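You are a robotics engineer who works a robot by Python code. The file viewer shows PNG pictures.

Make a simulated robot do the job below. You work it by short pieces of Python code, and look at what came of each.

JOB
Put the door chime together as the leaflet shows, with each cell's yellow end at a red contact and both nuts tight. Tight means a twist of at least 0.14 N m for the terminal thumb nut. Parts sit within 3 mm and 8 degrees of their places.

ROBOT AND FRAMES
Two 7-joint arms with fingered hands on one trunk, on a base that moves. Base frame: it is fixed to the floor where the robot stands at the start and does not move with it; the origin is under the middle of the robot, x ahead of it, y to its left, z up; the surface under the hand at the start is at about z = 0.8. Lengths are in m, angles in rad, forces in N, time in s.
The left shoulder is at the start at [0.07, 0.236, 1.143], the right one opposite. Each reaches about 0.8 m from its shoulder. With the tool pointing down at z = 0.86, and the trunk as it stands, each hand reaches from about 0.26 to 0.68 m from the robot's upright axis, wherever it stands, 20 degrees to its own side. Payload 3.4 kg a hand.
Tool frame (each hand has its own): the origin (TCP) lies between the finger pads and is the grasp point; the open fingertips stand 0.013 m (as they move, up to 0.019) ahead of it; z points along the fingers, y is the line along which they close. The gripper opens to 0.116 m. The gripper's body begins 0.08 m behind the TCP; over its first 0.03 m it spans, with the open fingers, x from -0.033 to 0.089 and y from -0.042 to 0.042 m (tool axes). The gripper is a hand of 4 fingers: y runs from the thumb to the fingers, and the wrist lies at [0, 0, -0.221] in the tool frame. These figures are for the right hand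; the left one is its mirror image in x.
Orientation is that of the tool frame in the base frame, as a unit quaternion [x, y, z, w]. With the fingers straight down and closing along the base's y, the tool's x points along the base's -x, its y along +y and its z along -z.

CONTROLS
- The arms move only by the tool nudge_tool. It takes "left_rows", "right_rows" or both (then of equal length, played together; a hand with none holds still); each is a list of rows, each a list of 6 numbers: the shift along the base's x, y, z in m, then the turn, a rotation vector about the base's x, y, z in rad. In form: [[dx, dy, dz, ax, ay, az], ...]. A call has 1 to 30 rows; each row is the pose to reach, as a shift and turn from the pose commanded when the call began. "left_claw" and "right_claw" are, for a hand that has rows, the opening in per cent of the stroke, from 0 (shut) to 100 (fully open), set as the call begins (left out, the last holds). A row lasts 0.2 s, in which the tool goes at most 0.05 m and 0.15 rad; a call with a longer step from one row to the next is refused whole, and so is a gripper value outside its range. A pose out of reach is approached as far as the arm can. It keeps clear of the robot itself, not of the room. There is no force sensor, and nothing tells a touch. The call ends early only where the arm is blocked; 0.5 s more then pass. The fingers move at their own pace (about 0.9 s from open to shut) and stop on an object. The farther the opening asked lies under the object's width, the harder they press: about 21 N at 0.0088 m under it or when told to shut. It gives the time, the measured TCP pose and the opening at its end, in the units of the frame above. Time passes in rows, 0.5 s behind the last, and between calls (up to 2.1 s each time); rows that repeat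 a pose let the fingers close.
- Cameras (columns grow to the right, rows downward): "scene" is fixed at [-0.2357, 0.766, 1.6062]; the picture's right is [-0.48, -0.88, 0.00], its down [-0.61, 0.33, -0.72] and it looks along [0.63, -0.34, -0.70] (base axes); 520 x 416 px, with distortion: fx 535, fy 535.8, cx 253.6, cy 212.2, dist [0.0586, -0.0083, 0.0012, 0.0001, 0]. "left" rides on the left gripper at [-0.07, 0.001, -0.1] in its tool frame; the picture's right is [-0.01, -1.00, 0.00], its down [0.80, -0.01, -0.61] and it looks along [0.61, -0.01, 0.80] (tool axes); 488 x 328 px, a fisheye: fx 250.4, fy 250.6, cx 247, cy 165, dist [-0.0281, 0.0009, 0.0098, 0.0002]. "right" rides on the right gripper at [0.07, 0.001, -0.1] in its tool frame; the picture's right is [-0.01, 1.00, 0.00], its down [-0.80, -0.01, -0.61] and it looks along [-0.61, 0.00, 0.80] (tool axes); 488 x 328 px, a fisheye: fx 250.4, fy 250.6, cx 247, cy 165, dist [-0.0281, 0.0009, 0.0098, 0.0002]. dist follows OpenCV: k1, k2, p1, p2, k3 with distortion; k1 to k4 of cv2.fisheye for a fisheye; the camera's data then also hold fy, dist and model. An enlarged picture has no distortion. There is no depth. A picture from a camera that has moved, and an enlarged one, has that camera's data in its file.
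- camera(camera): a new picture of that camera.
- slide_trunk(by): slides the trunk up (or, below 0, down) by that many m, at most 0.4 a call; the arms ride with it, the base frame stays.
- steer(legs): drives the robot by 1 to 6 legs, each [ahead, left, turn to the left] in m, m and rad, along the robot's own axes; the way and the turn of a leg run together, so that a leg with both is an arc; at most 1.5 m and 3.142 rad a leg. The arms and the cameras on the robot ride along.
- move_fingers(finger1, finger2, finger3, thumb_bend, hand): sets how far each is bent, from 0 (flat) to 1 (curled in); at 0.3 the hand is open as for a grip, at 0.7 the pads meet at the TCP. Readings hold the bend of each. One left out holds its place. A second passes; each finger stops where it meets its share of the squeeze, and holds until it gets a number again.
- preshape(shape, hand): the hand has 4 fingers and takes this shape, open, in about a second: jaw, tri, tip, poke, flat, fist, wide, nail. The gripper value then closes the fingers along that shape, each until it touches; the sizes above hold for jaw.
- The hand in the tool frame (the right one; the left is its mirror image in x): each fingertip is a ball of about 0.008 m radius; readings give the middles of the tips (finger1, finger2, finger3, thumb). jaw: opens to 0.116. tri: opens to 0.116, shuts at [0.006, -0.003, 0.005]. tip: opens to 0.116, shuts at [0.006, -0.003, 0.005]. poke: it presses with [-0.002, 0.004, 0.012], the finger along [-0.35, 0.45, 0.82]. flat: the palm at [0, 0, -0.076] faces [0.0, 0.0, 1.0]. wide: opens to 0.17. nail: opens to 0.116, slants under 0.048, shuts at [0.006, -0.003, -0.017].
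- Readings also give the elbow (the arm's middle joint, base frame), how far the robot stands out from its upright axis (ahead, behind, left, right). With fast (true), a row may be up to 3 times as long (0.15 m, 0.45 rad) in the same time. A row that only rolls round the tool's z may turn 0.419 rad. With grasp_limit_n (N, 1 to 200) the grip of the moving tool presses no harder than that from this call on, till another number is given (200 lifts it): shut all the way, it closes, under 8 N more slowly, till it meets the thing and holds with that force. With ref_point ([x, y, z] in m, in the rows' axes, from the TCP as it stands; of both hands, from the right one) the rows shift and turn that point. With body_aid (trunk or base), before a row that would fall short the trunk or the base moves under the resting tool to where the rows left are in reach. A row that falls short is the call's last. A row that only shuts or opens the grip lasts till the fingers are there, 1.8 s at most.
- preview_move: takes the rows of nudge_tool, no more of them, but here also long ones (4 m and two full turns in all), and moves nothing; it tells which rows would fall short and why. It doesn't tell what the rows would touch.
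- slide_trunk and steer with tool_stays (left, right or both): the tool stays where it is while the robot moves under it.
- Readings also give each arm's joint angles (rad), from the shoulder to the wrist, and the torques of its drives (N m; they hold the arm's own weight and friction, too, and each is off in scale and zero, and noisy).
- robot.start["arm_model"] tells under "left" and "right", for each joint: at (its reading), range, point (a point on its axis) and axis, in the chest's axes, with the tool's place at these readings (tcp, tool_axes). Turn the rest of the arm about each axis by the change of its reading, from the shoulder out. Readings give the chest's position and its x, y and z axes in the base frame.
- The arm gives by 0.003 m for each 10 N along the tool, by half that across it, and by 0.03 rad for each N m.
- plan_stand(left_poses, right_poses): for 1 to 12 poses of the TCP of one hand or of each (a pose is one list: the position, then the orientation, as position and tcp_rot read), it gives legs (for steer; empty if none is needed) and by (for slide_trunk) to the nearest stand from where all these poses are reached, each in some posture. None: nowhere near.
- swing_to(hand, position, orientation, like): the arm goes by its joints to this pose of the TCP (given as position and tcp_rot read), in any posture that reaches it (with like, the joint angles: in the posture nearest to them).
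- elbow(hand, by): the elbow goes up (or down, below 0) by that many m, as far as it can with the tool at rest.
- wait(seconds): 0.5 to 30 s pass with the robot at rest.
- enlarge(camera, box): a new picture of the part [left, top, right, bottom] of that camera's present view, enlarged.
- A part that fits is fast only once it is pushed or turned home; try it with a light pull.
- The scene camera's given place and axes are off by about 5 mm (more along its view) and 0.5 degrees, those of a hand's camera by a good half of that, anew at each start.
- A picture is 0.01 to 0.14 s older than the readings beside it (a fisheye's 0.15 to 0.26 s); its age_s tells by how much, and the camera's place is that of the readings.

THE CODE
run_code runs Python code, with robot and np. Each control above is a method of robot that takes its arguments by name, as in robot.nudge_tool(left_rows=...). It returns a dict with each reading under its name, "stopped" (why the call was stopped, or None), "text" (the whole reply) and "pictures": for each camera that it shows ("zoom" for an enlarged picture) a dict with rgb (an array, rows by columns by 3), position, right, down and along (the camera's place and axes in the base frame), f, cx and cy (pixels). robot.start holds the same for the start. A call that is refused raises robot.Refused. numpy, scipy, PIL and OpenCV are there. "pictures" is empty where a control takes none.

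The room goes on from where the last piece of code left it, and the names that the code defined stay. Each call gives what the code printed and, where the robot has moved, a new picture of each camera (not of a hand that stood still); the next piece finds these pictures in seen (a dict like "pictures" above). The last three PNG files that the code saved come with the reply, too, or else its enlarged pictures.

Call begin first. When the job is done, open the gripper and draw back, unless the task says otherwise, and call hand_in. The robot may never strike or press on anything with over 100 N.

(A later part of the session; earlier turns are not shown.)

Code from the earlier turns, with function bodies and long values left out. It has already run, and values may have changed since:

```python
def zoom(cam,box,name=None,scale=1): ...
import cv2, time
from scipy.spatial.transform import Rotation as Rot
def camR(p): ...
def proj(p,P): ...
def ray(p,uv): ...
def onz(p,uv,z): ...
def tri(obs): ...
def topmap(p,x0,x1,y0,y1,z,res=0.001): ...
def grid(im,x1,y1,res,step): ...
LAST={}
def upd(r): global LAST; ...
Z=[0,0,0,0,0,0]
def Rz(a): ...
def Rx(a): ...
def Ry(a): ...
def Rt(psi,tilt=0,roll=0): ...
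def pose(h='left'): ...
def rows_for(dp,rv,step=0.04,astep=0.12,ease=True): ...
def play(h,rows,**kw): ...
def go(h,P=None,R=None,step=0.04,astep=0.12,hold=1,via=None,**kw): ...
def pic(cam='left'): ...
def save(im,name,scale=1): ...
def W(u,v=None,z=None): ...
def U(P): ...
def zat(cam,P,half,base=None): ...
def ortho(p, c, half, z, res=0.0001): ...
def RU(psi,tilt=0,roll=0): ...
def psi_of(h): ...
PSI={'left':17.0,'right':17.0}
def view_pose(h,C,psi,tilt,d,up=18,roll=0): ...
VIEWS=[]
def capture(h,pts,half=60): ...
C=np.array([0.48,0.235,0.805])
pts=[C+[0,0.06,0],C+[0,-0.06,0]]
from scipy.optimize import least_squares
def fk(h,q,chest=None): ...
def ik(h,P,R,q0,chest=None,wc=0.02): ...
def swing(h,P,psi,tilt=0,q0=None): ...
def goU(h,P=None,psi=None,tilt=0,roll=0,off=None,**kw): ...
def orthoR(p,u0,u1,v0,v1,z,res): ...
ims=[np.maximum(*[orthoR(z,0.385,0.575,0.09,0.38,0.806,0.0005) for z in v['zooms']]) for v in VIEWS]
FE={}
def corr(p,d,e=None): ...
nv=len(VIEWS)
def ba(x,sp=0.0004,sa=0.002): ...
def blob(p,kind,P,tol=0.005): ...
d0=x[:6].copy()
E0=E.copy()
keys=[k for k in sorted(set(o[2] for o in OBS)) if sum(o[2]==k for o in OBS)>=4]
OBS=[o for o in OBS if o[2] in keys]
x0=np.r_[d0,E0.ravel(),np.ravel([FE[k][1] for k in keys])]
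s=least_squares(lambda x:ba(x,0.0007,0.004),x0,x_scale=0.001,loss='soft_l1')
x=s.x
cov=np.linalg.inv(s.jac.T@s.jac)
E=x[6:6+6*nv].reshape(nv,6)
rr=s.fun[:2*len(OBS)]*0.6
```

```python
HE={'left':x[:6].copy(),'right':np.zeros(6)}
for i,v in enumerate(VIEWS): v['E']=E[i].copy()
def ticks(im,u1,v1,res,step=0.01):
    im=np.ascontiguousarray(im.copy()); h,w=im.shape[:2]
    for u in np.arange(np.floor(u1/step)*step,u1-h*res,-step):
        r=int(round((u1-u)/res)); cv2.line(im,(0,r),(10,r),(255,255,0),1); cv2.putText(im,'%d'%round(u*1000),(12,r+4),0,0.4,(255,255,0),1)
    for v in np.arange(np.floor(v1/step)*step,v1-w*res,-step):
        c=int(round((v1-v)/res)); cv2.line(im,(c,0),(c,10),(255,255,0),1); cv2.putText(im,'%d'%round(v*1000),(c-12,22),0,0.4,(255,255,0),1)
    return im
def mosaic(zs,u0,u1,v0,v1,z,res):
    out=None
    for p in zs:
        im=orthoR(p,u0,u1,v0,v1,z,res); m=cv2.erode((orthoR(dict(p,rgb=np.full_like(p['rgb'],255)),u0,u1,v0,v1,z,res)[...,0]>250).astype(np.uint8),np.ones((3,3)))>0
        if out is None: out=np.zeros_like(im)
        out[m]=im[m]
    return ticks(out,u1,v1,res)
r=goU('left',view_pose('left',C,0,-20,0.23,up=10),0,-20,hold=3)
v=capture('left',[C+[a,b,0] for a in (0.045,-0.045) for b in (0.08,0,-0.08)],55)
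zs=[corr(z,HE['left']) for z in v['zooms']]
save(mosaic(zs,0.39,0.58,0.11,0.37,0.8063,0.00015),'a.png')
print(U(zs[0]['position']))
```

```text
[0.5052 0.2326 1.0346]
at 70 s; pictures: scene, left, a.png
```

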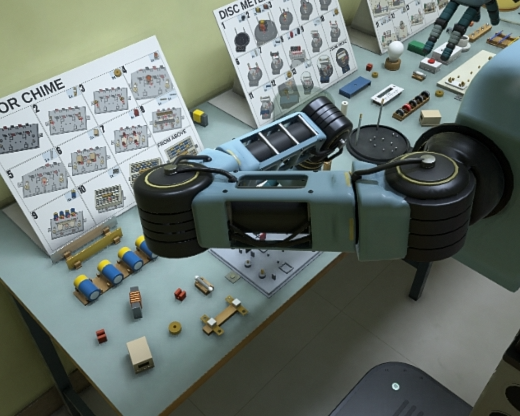

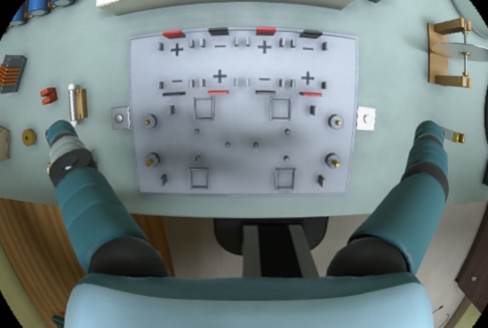

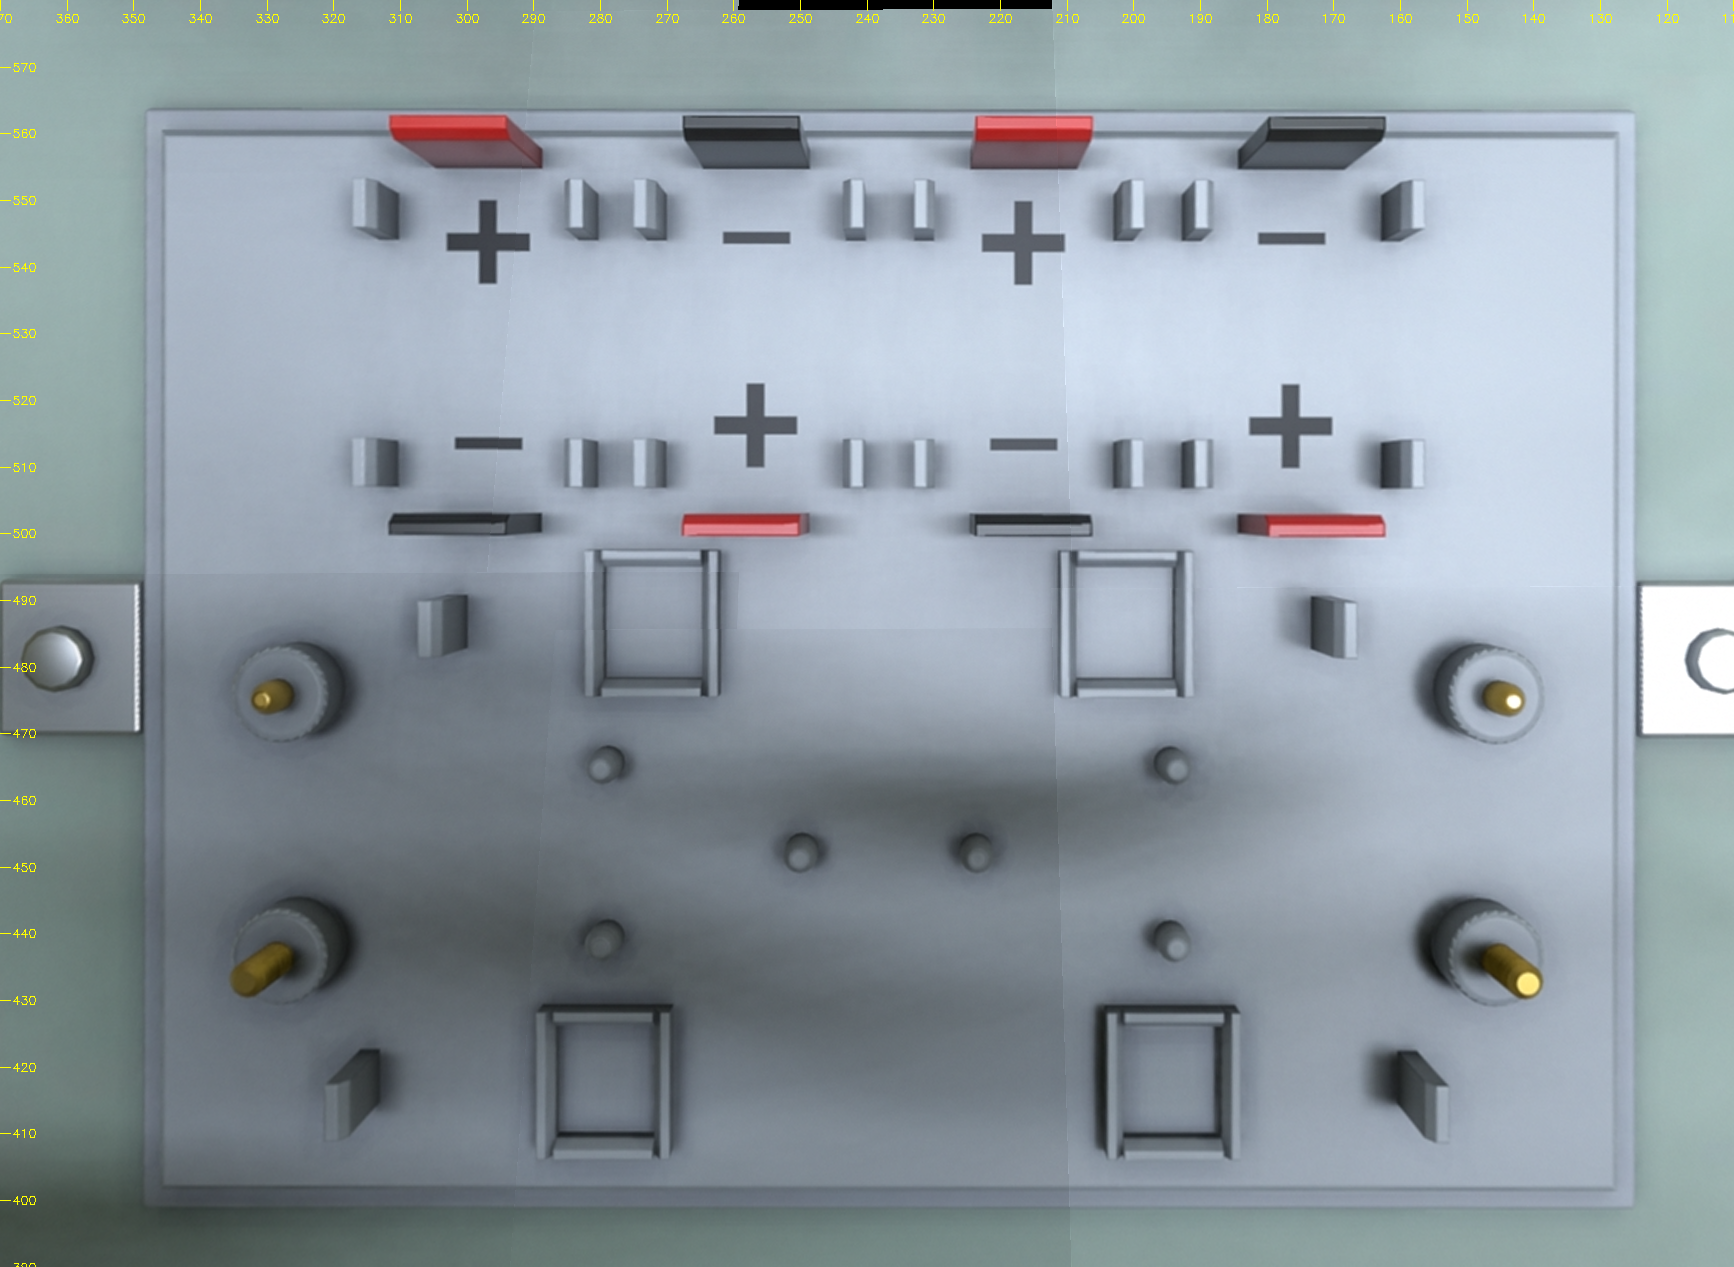

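```python
from scipy.ndimage import map_coordinates
I3=np.eye(3)
def box(c,h,R=I3,n=3,use=True): return dict(t='b',c=np.array(c,float),h=np.array(h,float),R=np.array(R,float),n=n,use=use)
def cyl(c,r,hh,R=I3,n=16,use=True,rims=(1,1),sides=True): return dict(t='c',c=np.array(c,float),r=r,hh=hh,R=np.array(R,float),n=n,use=use,rims=rims,sides=sides)
def ring(c,r,R=I3,n=16): return dict(t='r',c=np.array(c,float),r=r,R=np.array(R,float),n=n,use=True)
def seg(a,b,n=3): return dict(t='s',c=np.array(a,float),R=I3,d=np.array(b,float)-np.array(a,float),n=n,use=True)
def ball(c,r,n=20,use=True): return dict(t='o',c=np.array(c,float),r=r,R=I3,n=n,use=use)
def xf(prims,R,t): return [dict(q,c=R@q['c']+t,R=R@q['R']) for q in prims]
_BE={}
def _boxe(n):
    if n not in _BE:
        P=[];D=[]
        for ax in range(3):
            o=[k for k in range(3) if k!=ax]
            for s1 in(-1,1):
                for s2 in(-1,1):
                    for t in (np.arange(n)+0.5)/n*1.7-0.85:
                        q=np.zeros(3);q[ax]=t;q[o[0]]=s1;q[o[1]]=s2;P.append(q);D.append(I3[ax])
        _BE[n]=(np.array(P),np.array(D))
    return _BE[n]
def samples(prims,eye):
    P=[];D=[]
    for q in prims:
        if not q['use']: continue
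        if q['t']=='b': p,d=_boxe(q['n']); p=p*q['h']
        elif q['t']=='s': p=((np.arange(q['n'])+0.5)/q['n']*0.9+0.05)[:,None]*q['d']; d=np.tile(q['d']/np.linalg.norm(q['d']),(q['n'],1))
        elif q['t']=='o':
            e=q['R'].T@(eye-q['c']); L=np.linalg.norm(e); e=e/L; a=np.cross(e,[0.3,0.5,0.1]); a/=np.linalg.norm(a); b=np.cross(e,a)
            th=np.arange(q['n'])*2*np.pi/q['n']; k=q['r']/L
            p=q['r']*(k*e+np.sqrt(1-k*k)*(np.outer(np.cos(th),a)+np.outer(np.sin(th),b))); d=-np.outer(np.sin(th),a)+np.outer(np.cos(th),b)
        else:
            th=(np.arange(q['n'])+0.3)*2*np.pi/q['n']; c=np.c_[np.cos(th),np.sin(th),0*th]*q['r']; t=np.c_[-np.sin(th),np.cos(th),0*th]
            if q['t']=='r': p,d=c,t
            else:
                pl=[c+[0,0,s*q['hh']] for s,k in zip((-1,1),q['rims']) if k]; dl=[t]*len(pl)
                if q['sides']:
                    e=q['R'].T@(eye-q['c']); L=max(np.hypot(e[0],e[1]),q['r']*1.0001); a0=np.arctan2(e[1],e[0]); da=np.arccos(q['r']/L)
                    m=max(2,q['n']//3); zz=((np.arange(m)+0.5)/m*1.8-0.9)*q['hh']
                    for s in(-1,1):
                        pl.append(np.c_[np.full(m,q['r']*np.cos(a0+s*da)),np.full(m,q['r']*np.sin(a0+s*da)),zz]); dl.append(np.tile([0,0,1.],(m,1)))
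                p=np.vstack(pl); d=np.vstack(dl)
        P.append(p@q['R'].T+q['c']); D.append(d@q['R'].T)
    return np.vstack(P),np.vstack(D)
def visible(P,eye,prims,sh=0.00008):
    vis=np.ones(len(P),bool)
    for q in prims:
        if q['t'] not in 'bco': continue
        o=(P-q['c'])@q['R']; d=(eye-P)@q['R']; d=np.where(abs(d)<1e-12,1e-12,d)
        if q['t']=='b':
            h=q['h']-sh
            if h.min()<=0: continue
            t1=(-h-o)/d; t2=(h-o)/d; lo=np.minimum(t1,t2).max(1); hi=np.maximum(t1,t2).min(1)
        else:
            k=2 if q['t']=='c' else 3
            a=(d[:,:k]**2).sum(1); b=(o[:,:k]*d[:,:k]).sum(1); c=(o[:,:k]**2).sum(1)-(q['r']-sh)**2; ds=b*b-a*c; sq=np.sqrt(np.maximum(ds,0))
            lo=np.where(ds>0,(-b-sq)/a,9); hi=np.where(ds>0,(-b+sq)/a,-9)
            if k==2:
                h=q['hh']-sh; t1=(-h-o[:,2])/d[:,2]; t2=(h-o[:,2])/d[:,2]; lo=np.maximum(lo,np.minimum(t1,t2)); hi=np.minimum(hi,np.maximum(t1,t2))
        vis&=~((hi>lo)&(hi>0)&(lo<1))
    return vis
def toU(p):
    q=dict(p); q['position']=U(p['position'])
    for k in('right','down','along'): q[k]=U(p[k])
    return q
def smooth(p):
    if '_s' not in p: p['_s']=cv2.GaussianBlur(np.sqrt(p['rgb'].astype(np.float32))*16,(0,0),0.8)
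    return p['_s']
def match(p,prims,rng,occ=(),thr=2.0):
    eye=p['position']; P,D=samples(prims,eye); vis=visible(P,eye,list(prims)+list(occ))
    uv=proj(p,P); t=proj(p,P+D*1e-4)-uv; L=np.linalg.norm(t,axis=1); t/=np.maximum(L,1e-9)[:,None]; n=np.c_[-t[:,1],t[:,0]]
    H,Wd=p['rgb'].shape[:2]; dist=np.linalg.norm(P-eye,axis=1); sc=p['f']/dist
    ok=vis&(uv[:,0]>4)&(uv[:,0]<Wd-5)&(uv[:,1]>4)&(uv[:,1]<H-5)&(L>0.25e-4*sc)&((P-eye)@np.array(p['along'])>0)
    idx=np.where(ok)[0]
    if len(idx)==0: return idx,np.zeros((0,2)),np.zeros((0,2)),np.zeros(0),np.zeros(0)
    rp=max(2.0,rng*np.median(sc[idx])); ss=np.arange(-np.ceil(rp)-1,np.ceil(rp)+1.01,0.5); im=smooth(p); prof=0
    for w in(-2,0,2):
        xy=(uv[idx,None,:]+n[idx,None,:]*ss[None,:,None]+t[idx,None,:]*w).astype(np.float32)
        prof=prof+cv2.remap(im,xy[...,0],xy[...,1],cv2.INTER_LINEAR,borderMode=cv2.BORDER_REPLICATE)/3
    g=np.linalg.norm(prof[:,2:]-prof[:,:-2],axis=2); s2=ss[1:-1]
    pk=np.zeros_like(g,bool); pk[:,1:-1]=(g[:,1:-1]>=g[:,:-2])&(g[:,1:-1]>g[:,2:])
    scv=np.where(pk&(g>thr),np.sqrt(g)*np.exp(-0.5*(s2/(0.6*rp))**2),0); j=scv.argmax(1); ar=np.arange(len(idx)); good=scv[ar,j]>0
    j=np.clip(j,1,g.shape[1]-2); a,b,c=g[ar,j-1],g[ar,j],g[ar,j+1]; off=s2[j]+0.5*np.clip(0.5*(a-c)/np.minimum(a-2*b+c,-1e-6),-1,1)
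    tgt=uv[idx]+n[idx]*off[:,None]
    return idx[good],tgt[good],n[idx][good],np.minimum(b[good]/10,1)**0.5,sc[idx][good]
def efit(build,x0,sig,rngs=(0.0015,0.0008,0.0004,0.0003),xp=None,verbose=True,es=0.0002):
    # build(x)-> list of (picture,prims,occluders)
    x=np.array(x0,float); xp=x.copy() if xp is None else np.array(xp,float); sig=np.array(sig,float)
    for rng in rngs:
        M=[match(p,pr,rng,oc) for p,pr,oc in build(x)]
        def res(x):
            out=[]
            for (p,pr,oc),(idx,tg,n,w,sc) in zip(build(x),M):
                if len(idx): out.append(((proj(p,samples(pr,p['position'])[0][idx])-tg)*n).sum(1)/sc)
            return np.concatenate(out)
        w0=np.concatenate([m[3] for m in M]); r=res(x)
        J=np.stack([(res(x+np.eye(len(x))[k]*sig[k]*0.01)-r)/0.01 for k in range(len(x))],1)
        dx=np.zeros(len(x))
        for it in range(12):
            e=r+J@dx; w=w0**2/(1+(e/(rng*0.3))**2)**2/max(es,rng*0.3)**2
            Hs=J.T@(J*w[:,None])+np.eye(len(x)); dx=-np.linalg.solve(Hs,J.T@(w*r)+(x-xp)/sig)
        x=x+dx*sig
    e=r+J@dx
    if verbose: print('efit n',len(e),'med mm %.3f'%(np.median(abs(e))*1000))
    return x,np.sqrt(np.diag(np.linalg.inv(Hs)))*sig
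def dense(prims): return [dict(q,n=q['n']*4) for q in prims]
def overlay(p,sets,scale=2,occ=()):
    im=cv2.resize(p['rgb'],None,fx=scale,fy=scale,interpolation=cv2.INTER_CUBIC); allp=[q for pr,c in sets for q in pr]+list(occ)
    for pr,col in sets:
        P,D=samples(dense(pr),p['position']); v=visible(P,p['position'],allp)&((P-p['position'])@np.array(p['along'])>0)
        for u in (proj(p,P[v])+0.5)*scale-0.5:
            if abs(u).max()<5000: cv2.circle(im,(int(round(u[0]*4)),int(round(u[1]*4))),3,col,-1,cv2.LINE_AA,2)
    return im
PC=np.array([0.4825,0.2376,0.8])
PP=dict(zt=6.3,ac=-29,bc=13,bb=42.3,ab=13,hp=5,rp=2.5,as1=5.3,bs1=35,as2=-62.8,bs2=42,hs=3.5,so_a=10.8,so_b=10,ap=-4.6,at=-42.8,bp=88,hpost=7,rpost=7,hpin=7,hst=14,rst=2.5,
        cf=21.6,cb=73.7,hc=24,wc=8,hg=12,ga1=29.3,ga2=66.3,gb=13.4,e1=63.6,e2=76.5,he=14,La=78.9,Lb=108.9,sa1=34.6,sa2=62.7,sm1=31.9,sm2=63.3)
def plate(d=None,full=True):
    d=d or PP; z=d['zt']; L=[]
    B=lambda c,h,**k:L.append(box(np.array(c)/1000,np.array(h)/1000,**k)); Cy=lambda c,r,hh,**k:L.append(cyl(np.array(c)/1000,r/1000,hh/1000,**k))
    S=lambda a,b,n=2:L.append(seg(np.array(a)/1000,np.array(b)/1000,n))
    B([0,0,z/2],[d['La'],d['Lb'],z/2],use=False)
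    for s in(-1,1):
        S([s*d['La'],-d['Lb'],z],[s*d['La'],d['Lb'],z],16); S([-d['La'],s*d['Lb'],z],[d['La'],s*d['Lb'],z],12)
        for a,b in((d['ac'],d['bc']),(d['ac']+d['ab'],d['bb']),(d['ac']-d['ab'],d['bb'])): Cy([a,s*b,z+d['hp']/2-0.6],d['rp'],d['hp']/2-0.6,rims=(1,0),n=9)
        for a,b in((d['as1'],d['bs1']),(d['as2'],d['bs2'])):
            for t in(-1,1):
                B([a,s*b+t*(d['so_b']-1.25),z+d['hs']/2-0.4],[d['so_a'],1.25,d['hs']/2-0.4],use=False)
                B([a+t*(d['so_a']-1.25),s*b,z+d['hs']/2-0.4],[1.25,d['so_b'],d['hs']/2-0.4],use=False)
                for zz in (z,z+d['hs']):
                    S([a-d['so_a'],s*b+t*d['so_b'],zz],[a+d['so_a'],s*b+t*d['so_b'],zz],5); S([a+t*d['so_a'],s*b-7,zz],[a+t*d['so_a'],s*b+7,zz],4)
        for a,hh in((d['ap'],d['hpin']),(d['at'],d['hst'])):
            Cy([a,s*d['bp'],z+d['hpost']/2],d['rpost'],d['hpost']/2); Cy([a,s*d['bp'],z+d['hpost']+hh/2-0.5],d['rst'],hh/2-0.5,rims=(1,0),n=12)
            L.append(ring(np.array([a,s*d['bp'],z+d['hpost']+hh])/1000,0.0015,n=8))
        for a,e in((d['as1'],d['e1']),(d['as2'],d['e2'])): B([a,s*(e+1.5),z+d['he']/2],[4,1.5,d['he']/2],n=2)
    for i,b in enumerate((60,20,-20,-60)):
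        B([d['cf']-1.5,b,z+d['hc']/2],[1.5,d['wc'],d['hc']/2]); B([d['cb']+1.5,b,z+d['hc']/2],[1.5,d['wc'],d['hc']/2])
        for a in(d['ga1'],d['ga2']):
            for t in(-1,1): B([a,b+t*(d['gb']+1.5),z+d['hg']/2],[3.5,1.5,d['hg']/2],n=1)
        ap,am=(d['sa2'],d['sm1']) if i%2==0 else (d['sa1'],d['sm2'])
        for t in(-1,1):
            S([am+t*0.9,b-5,z],[am+t*0.9,b+5,z],3); S([ap+t*6.25,b-1,z],[ap+t*6.25,b+1,z],1); S([ap-1,b+t*6.25,z],[ap+1,b+t*6.25,z],1)
            for k in(-1,1):
                S([ap+t*1.3,b+k*2,z],[ap+t*1.3,b+k*6,z]); S([ap+k*2,b+t*1.3,z],[ap+k*6,b+t*1.3,z])
    return xf(L,I3,PC)
def shift(p,e,pivot):
    q=dict(p); Re=Rot.from_rotvec(e[3:6]).as_matrix(); q['position']=pivot+e[:3]+Re@(p['position']-pivot)
    for k in('right','down','along'): q[k]=Re@p[k]
    return q
def cal(p,h='left'):
    q=toU(corr(p,HE[h])); smooth(q); return q
v=VIEWS[-1]; zs=[cal(z) for z in v['zooms']]; piv=U(v['tool'][0]); PL=plate()
t=time.time()
e,sd=efit(lambda e:[(shift(z,e,piv),PL,()) for z in zs],[0.001,0.001,0,0,0,0],[0.001]*3+[0.004]*3); print(e[:3]*1000,np.degrees(e[3:]),sd*1000,time.time()-t)
save(np.vstack([np.hstack([overlay(shift(z,e,piv),[(PL,(0,255,0))],1.3) for z in zs[k:k+3]]) for k in(0,3)]),'a.png')
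```

```text
efit n 1230 med mm 0.203
[0.4607 0.9133 0.7321] [-0.0348 -0.3882  0.0169] [0.1143 0.0951 0.0567 0.8107 1.0134 0.2045] 1.34354829788208
at 70 s; pictures: a.png
```

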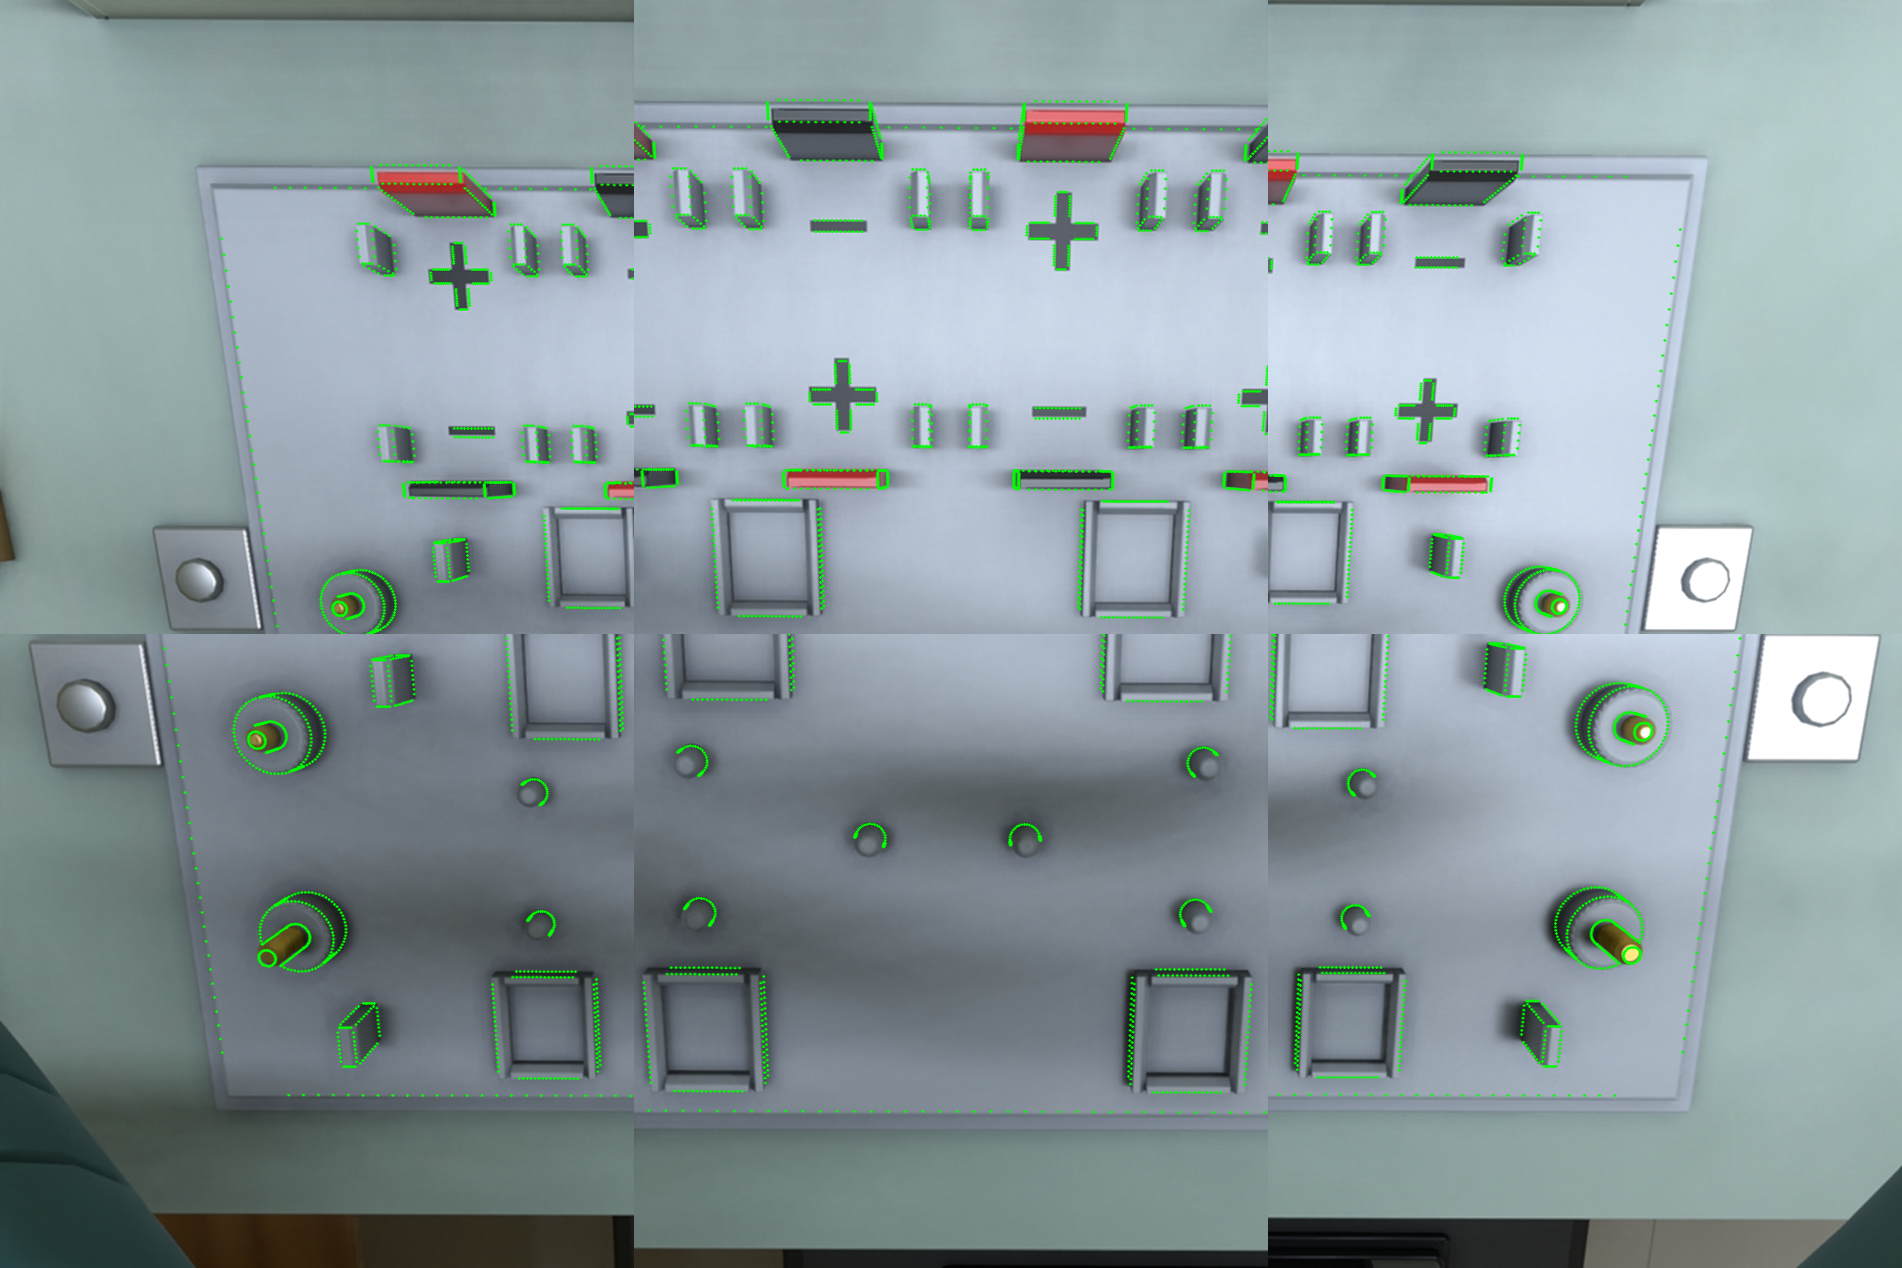

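```python
PP['hc']=21.5
for v in VIEWS:
    v['zs']=[cal(z) for z in v['zooms']]; v['piv']=v['zs'][0]['position']+0.122*np.array(v['zs'][0]['along'])
    v['e']=np.r_[U(v['E'][:3]),U(v['E'][3:])] if 'E' in v else e.copy()
pk=[k for k in PP if k not in('zt','hp','bp')]
t=time.time()
for it in range(3):
    PL=plate()
    for v in VIEWS:
        v['e'],sd=efit(lambda e:[(shift(z,e,v['piv']),PL,()) for z in v['zs']],v['e'],[0.0015]*3+[0.005]*3,rngs=(0.001,0.0005,0.0003) if it==0 else (0.0005,0.0003),xp=np.zeros(6),verbose=False)
    allz=[shift(z,v['e'],v['piv']) for v in VIEWS for z in v['zs']]
    def bld(x):
        pl=plate(dict(PP,**dict(zip(pk,x)))); return [(z,pl,()) for z in allz]
    xx,sd=efit(bld,[PP[k] for k in pk],[1.0]*len(pk),rngs=(0.0008,0.0004) if it==0 else (0.0003,))
    PP.update(zip(pk,xx)); print(time.time()-t)
print({k:round(float(v),2) for k,v in PP.items()})
print(np.array([np.r_[v['e'][:3]*1000,np.degrees(v['e'][3:])] for v in VIEWS]).round(2))
```

```text
efit n 8503 med mm 0.136
14.76793622970581
efit n 8436 med mm 0.114
22.60895037651062
efit n 8470 med mm 0.108
30.600966215133667
{'zt': 6.3, 'ac': -28.78, 'bc': 13.04, 'bb': 42.03, 'ab': 13.01, 'hp': 5.0, 'rp': 2.51, 'as1': 5.28, 'bs1': 34.93, 'as2': -62.6, 'bs2': 41.98, 'hs': 3.64, 'so_a': 10.62, 'so_b': 9.73, 'ap': -4.73, 'at': -42.76, 'bp': 88.0, 'hpost': 7.81, 'rpost': 6.96, 'hpin': 6.28, 'hst': 12.59, 'rst': 2.33, 'cf': 21.61, 'cb': 73.56, 'hc': 21.32, 'wc': 7.99, 'hg': 10.78, 'ga1': 28.77, 'ga2': 66.22, 'gb': 13.38, 'e1': 63.34, 'e2': 75.88, 'he': 13.9, 'La': 79.14, 'Lb': 109.05, 'sa1': 34.64, 'sa2': 62.48, 'sm1': 31.86, 'sm2': 63.07}
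[[ 1.01 -1.37  0.29  0.07  0.03  0.12]
 [ 0.11  0.92 -0.77  0.08  0.07  0.12]
 [-0.6   0.1  -0.08  0.09  0.22  0.68]
 [ 1.12  1.24  0.12  0.22  0.1  -0.18]
 [-1.53 -0.45 -0.97  0.11  0.02  0.08]
 [ 0.02 -0.34 -0.98  0.14  0.09 -0.37]
 [-0.16  0.64 -0.13  0.11 -0.08  0.06]
 [ 0.04 -1.26 -1.41 -0.07 -0.22 -0.19]
 [ 0.18 -0.44 -0.82  0.2  -0.09  0.59]
 [ 0.08 -0.03 -0.19 -0.12 -0.    0.59]
 [ 0.28  0.98  0.39 -0.01 -0.44  0.07]]
at 70 s; pictures: none, as the robot has not moved
```

```python
PL=plate()
def _orth(M):
    u,s,vt=np.linalg.svd(M); return u@vt
MR={'left':_orth(np.mean([camR(v['base'])@v['tool'][1] for v in VIEWS],0))}
MP={'left':np.array([-0.0695,0.001,-0.0995]),'right':np.array([0.0695,0.001,-0.0995])}
def toolof(p,h='left'):
    d=HE[h]; Rc=Rot.from_rotvec(d[3:6]).as_matrix()@camR(p); pos=p['position']-Rc.T@d[:3]
    R=Rc.T@MR[h]; return pos-R@MP[h],R
def intool(p,h='left'):
    t,R=toolof(p,h); q=dict(p); q['position']=R.T@(p['position']-t)
    for k in('right','down','along'): q[k]=R.T@p[k]
    return q
upd(robot.preshape(shape='jaw',hand='left'))
goU('left',[0.50,0.235,0.93],0,0)
FV=[]
for c in (25,15,8):
    r=upd(robot.nudge_tool(left_rows=[Z]*3,left_claw=c)); upd(robot.wait(seconds=0.5))
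    z=intool(cal(zoom('left',[167,75,327,235]))); tips=np.array(LAST['left_fingertips']); print(c,LAST['left_width'],tips.round(4).tolist())
    FV.append((z,tips,LAST['left_width']))
save(np.hstack([overlay(z,[([ball(t,0.008) for t in tips],(255,255,0))],1.3) for z,tips,w in FV]),'a.png')
```

```text
25 0.0287 [[-0.0197, 0.023, 0.0049], [0.019, 0.0224, 0.0055], [0.0193, -0.022, 0.0037], [-0.019, -0.0233, 0.0054]]
15 0.0167 [[-0.0192, 0.0167, 0.0055], [0.0183, 0.0174, 0.004], [0.0189, -0.0159, 0.0043], [-0.0187, -0.0161, 0.0053]]
8 0.0105 [[-0.0191, 0.0138, 0.0046], [0.0187, 0.0123, 0.004], [0.0186, -0.0128, 0.0038], [-0.0186, -0.0133, 0.004]]
at 79 s; pictures: scene, right, left, a.png
```

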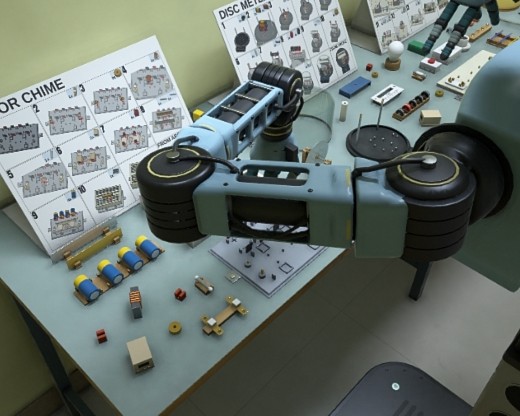

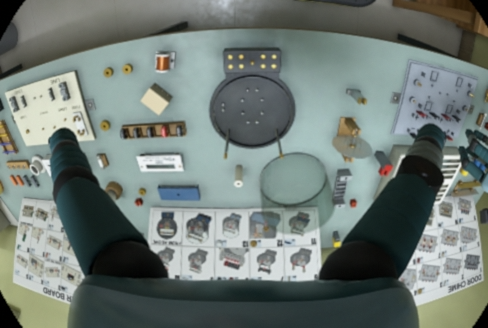

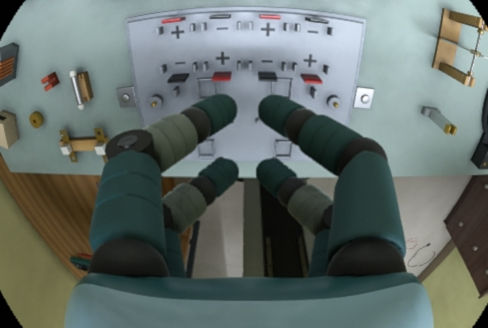

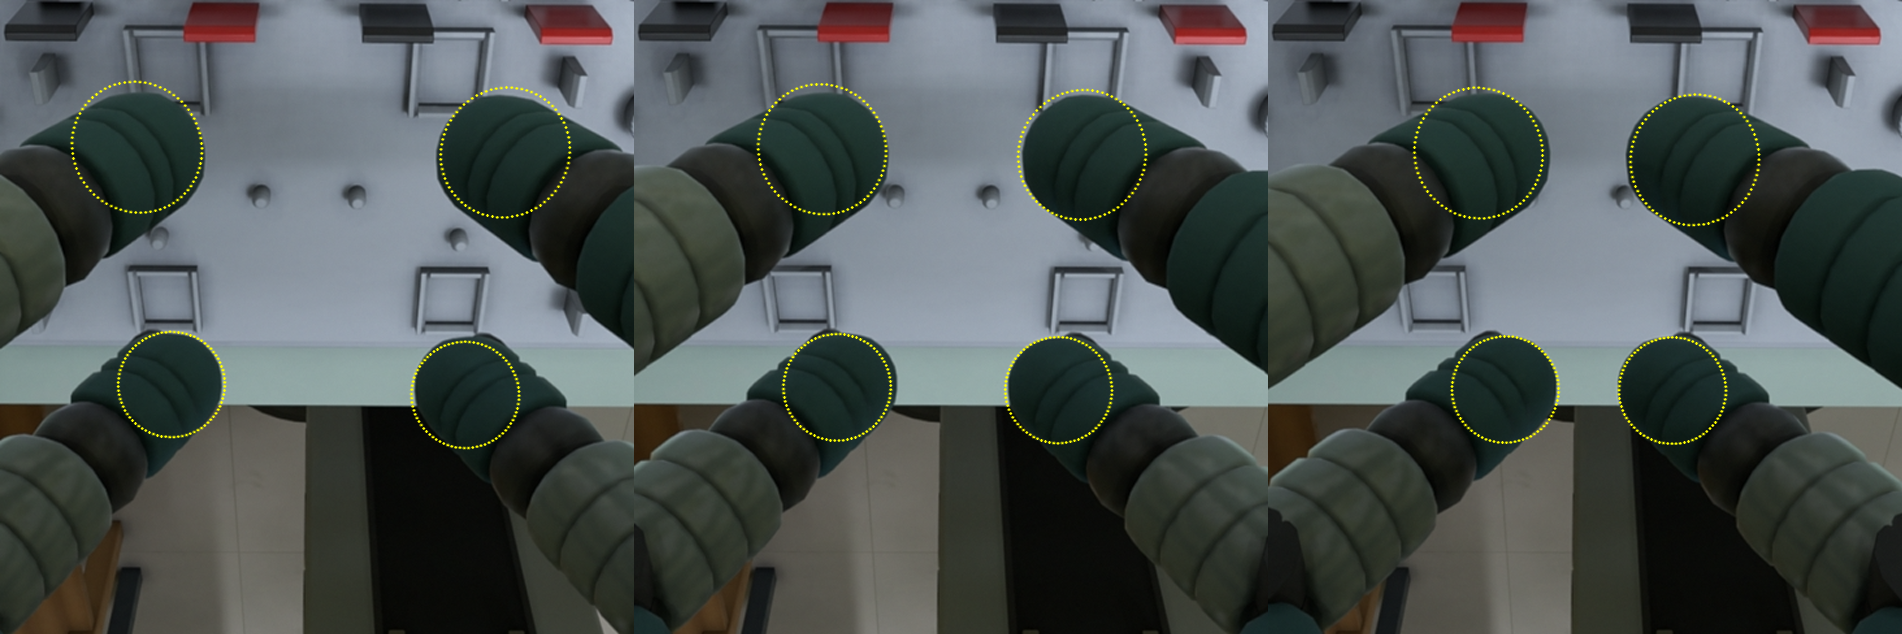

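```python
upd(robot.preshape(shape='wide',hand='left'))
goU('left',[0.50,0.56,0.98],0,0,left_claw=100)
PSI['right']=0
goU('right',[0.45,-0.05,1.0],90)
RV=[]
for psi,tilt,d in [(180,15,0.25),(120,0,0.26),(60,15,0.25),(240,10,0.25),(290,5,0.25),(180,-8,0.26),(170,25,0.24)]:
    P=view_pose('right',C,psi,tilt,d)
    r=goU('right',P,psi,tilt,hold=3); print(P,r['right_joint angles'],r.get("right joints allow a turn about the tool's z of"))
    capture('right',pts,65); RV.append(VIEWS.pop())
MR['right']=_orth(np.mean([camR(v['base'])@v['tool'][1] for v in RV],0))
print(np.mean([v['tool'][1].T@(v['base']['position']-v['tool'][0]) for v in RV],0))
for v in RV:
    v['zs']=[cal(z,'right') for z in v['zooms']]; v['piv']=v['zs'][0]['position']+0.122*np.array(v['zs'][0]['along'])
    v['e'],sd=efit(lambda e:[(shift(z,e,v['piv']),PL,()) for z in v['zs']],np.zeros(6),[0.004]*3+[0.008]*3,rngs=(0.005,0.004,0.003,0.002,0.001,0.0005,0.0003))
    print(v['e'][:3]*1000,np.degrees(v['e'][3:]))
save(np.vstack([np.hstack([overlay(shift(v['zs'][k],v['e'],v['piv']),[(PL,(0,255,0))],1) for v in RV]) for k in(0,1)]),'a.png',0.58)
```

```text
go err mm [ 0.2 -2.5  2. ] deg [ 0.1 -0.2  0. ]
[0.457  0.236  0.9396] [1.466, -0.016, -1.649, 1.758, -1.943, 1.569, 0.211] [3.142, -3.142]
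[0.4888 0.2217 0.9504] [1.372, 0.03, -1.466, 1.538, -1.782, 1.66, 0.965] [2.094, -3.84]
[0.4924 0.2544 0.9396] [1.415, -0.339, -1.534, 0.962, -1.679, 1.812, 1.826] [1.222, -4.712]
[0.4735 0.2258 0.9411] [1.532, 0.152, -1.66, 1.77, -1.728, 1.339, -0.988] [4.363, -1.92]
[0.4788 0.2353 0.9415] [1.529, 0.051, -1.646, 1.555, -1.573, 1.408, -1.993] [5.061, -0.873]
[0.516  0.236  0.9468] [1.539, -0.086, -1.644, 1.194, -1.436, 1.534, -0.298] [3.316, -2.618]
[0.4358 0.2438 0.9236] [1.688, -0.202, -1.866, 1.791, -1.901, 1.492, 0.649] [2.793, -3.665]
[ 0.0696  0.0014 -0.1004]
efit n 795 med mm 0.178
[-2.2803 -0.9048  3.1407] [ 0.2666 -0.3692 -0.5018]
efit n 914 med mm 0.112
[-0.2492  0.5014  1.6775] [-0.0764  0.0847 -0.2601]
efit n 853 med mm 0.121
[-0.8278  1.2334  1.6523] [-0.0362 -0.1979 -0.2824]
efit n 836 med mm 0.097
[0.8244 0.9801 2.5849] [-0.0859  0.3086 -0.2513]
efit n 853 med mm 0.123
[-0.3782  0.6281  2.2485] [ 0.309  -0.2323 -0.1951]
efit n 936 med mm 0.156
[-0.3496  1.4962  1.5925] [-0.0022 -0.0123 -0.3   ]
efit n 811 med mm 0.145
[-1.9102 -0.1221  2.0295] [ 0.2694 -0.7136 -0.2214]
at 110 s; pictures: scene, right, left, a.png
```

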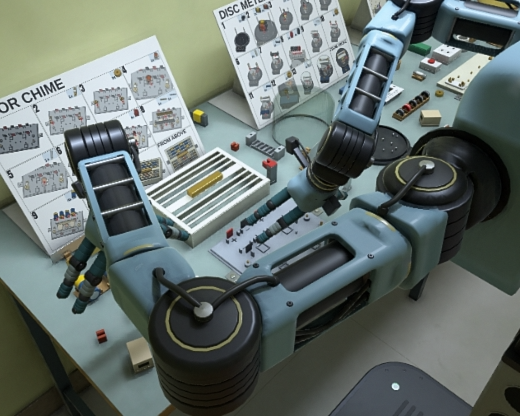

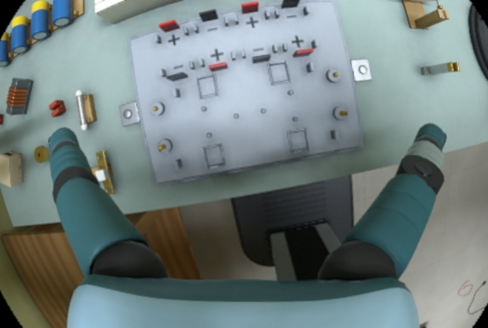

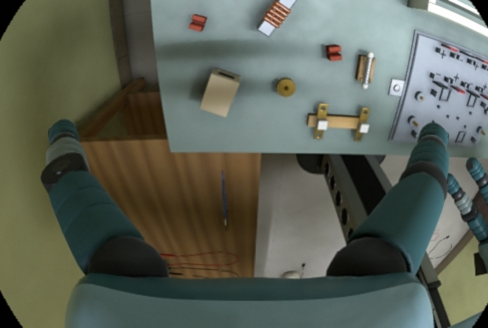

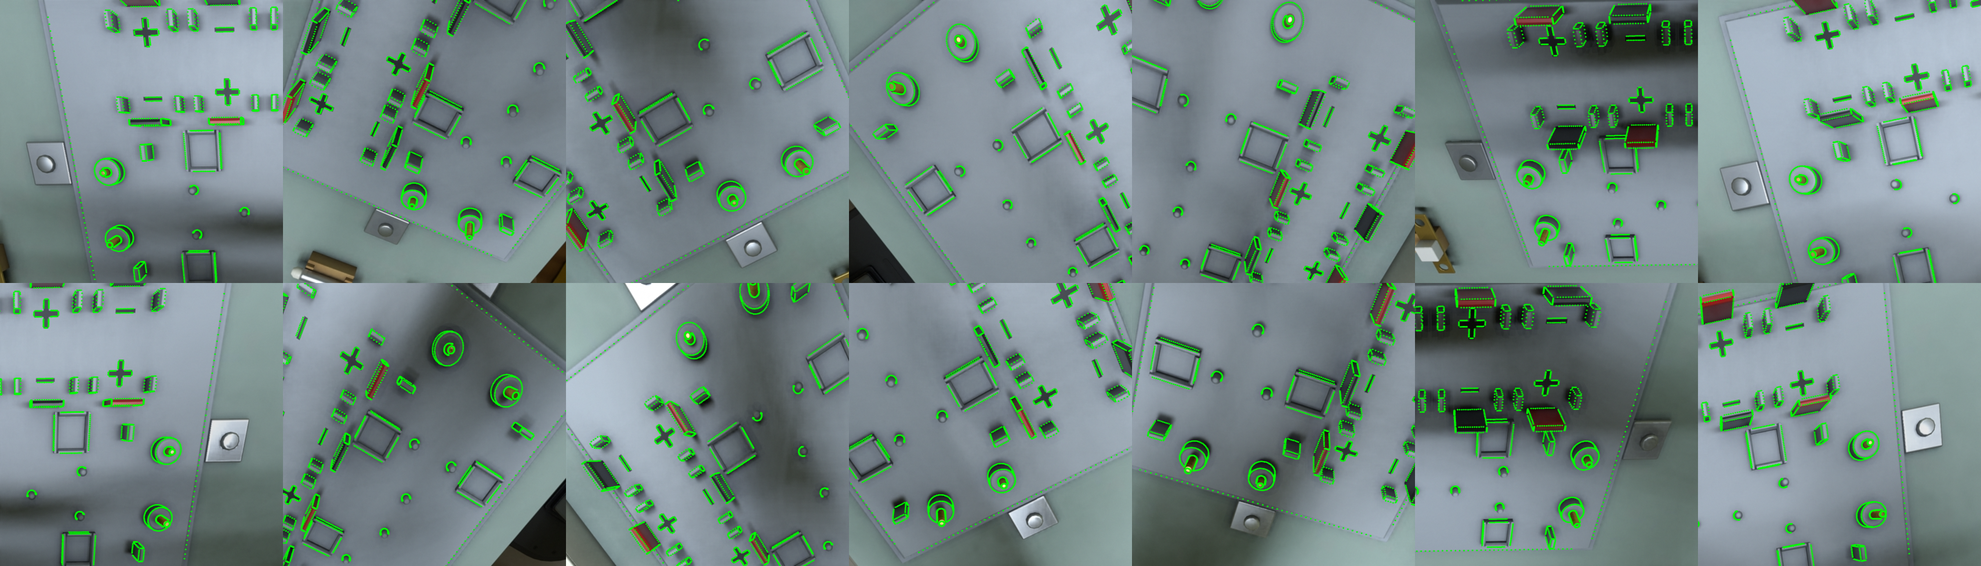

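```python
ds=[]
for v in RV:
    a=v['zs'][0]; b=shift(a,v['e'],v['piv']); Ra=camR(a); Rb=camR(b)
    ds.append(np.r_[Ra@(b['position']-a['position']),-Rot.from_matrix(Rb@Ra.T).as_rotvec()])
ds=np.array(ds); print(np.c_[ds[:,:3]*1000,np.degrees(ds[:,3:])].round(2)); HE['right']=np.median(ds,0)*0.5+ds.mean(0)*0.5
upd(robot.preshape(shape='jaw',hand='right'))
goU('right',[0.47,0.20,0.95],180,0)
FR=[]
for c in (25,12):
    r=upd(robot.nudge_tool(right_rows=[Z]*3,right_claw=c)); upd(robot.wait(seconds=0.5))
    z=intool(cal(zoom('right',[167,75,327,235]),'right'),'right'); w=LAST['right_width']/2+0.008
    FR.append((z,[[a,b,0.0047] for a in(-0.019,0.019) for b in(-w,w)]))
save(np.hstack([overlay(z,[([ball(t,0.008) for t in tips],(255,255,0))],1.6) for z,tips in FR]),'a.png')
goU('right',[0.42,-0.10,1.0],180,0)
LK=[]
for psi,tilt in ((0,-15),(70,0)):
    goU('left',view_pose('left',[0.425,0.425,0.81],psi,tilt,0.2,up=15),psi,tilt,hold=3)
    LK.append(cal(zat('left',W([0.425,0.425,0.81]),70)))
save(np.hstack([z['rgb'] for z in LK]),'b.png',2)
```

```text
[[ 1.84  4.09 -2.03  0.37 -0.44  0.36]
 [ 0.11  1.51 -1.    0.03 -0.07  0.27]
 [ 1.93  1.08 -1.29 -0.07 -0.28  0.19]
 [ 0.89 -0.42 -2.87 -0.23 -0.31  0.12]
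 [-0.52  1.04 -2.29  0.21  0.17  0.34]
 [-1.03  1.42 -0.85  0.01 -0.21  0.21]
 [ 1.38  3.63 -1.59  0.65 -0.43  0.13]]
  go err mm [ 8.  20.1 12.1] deg [-0.6  2.3 -0.2]
at 123 s; pictures: scene, right, left, a.png, b.png
```

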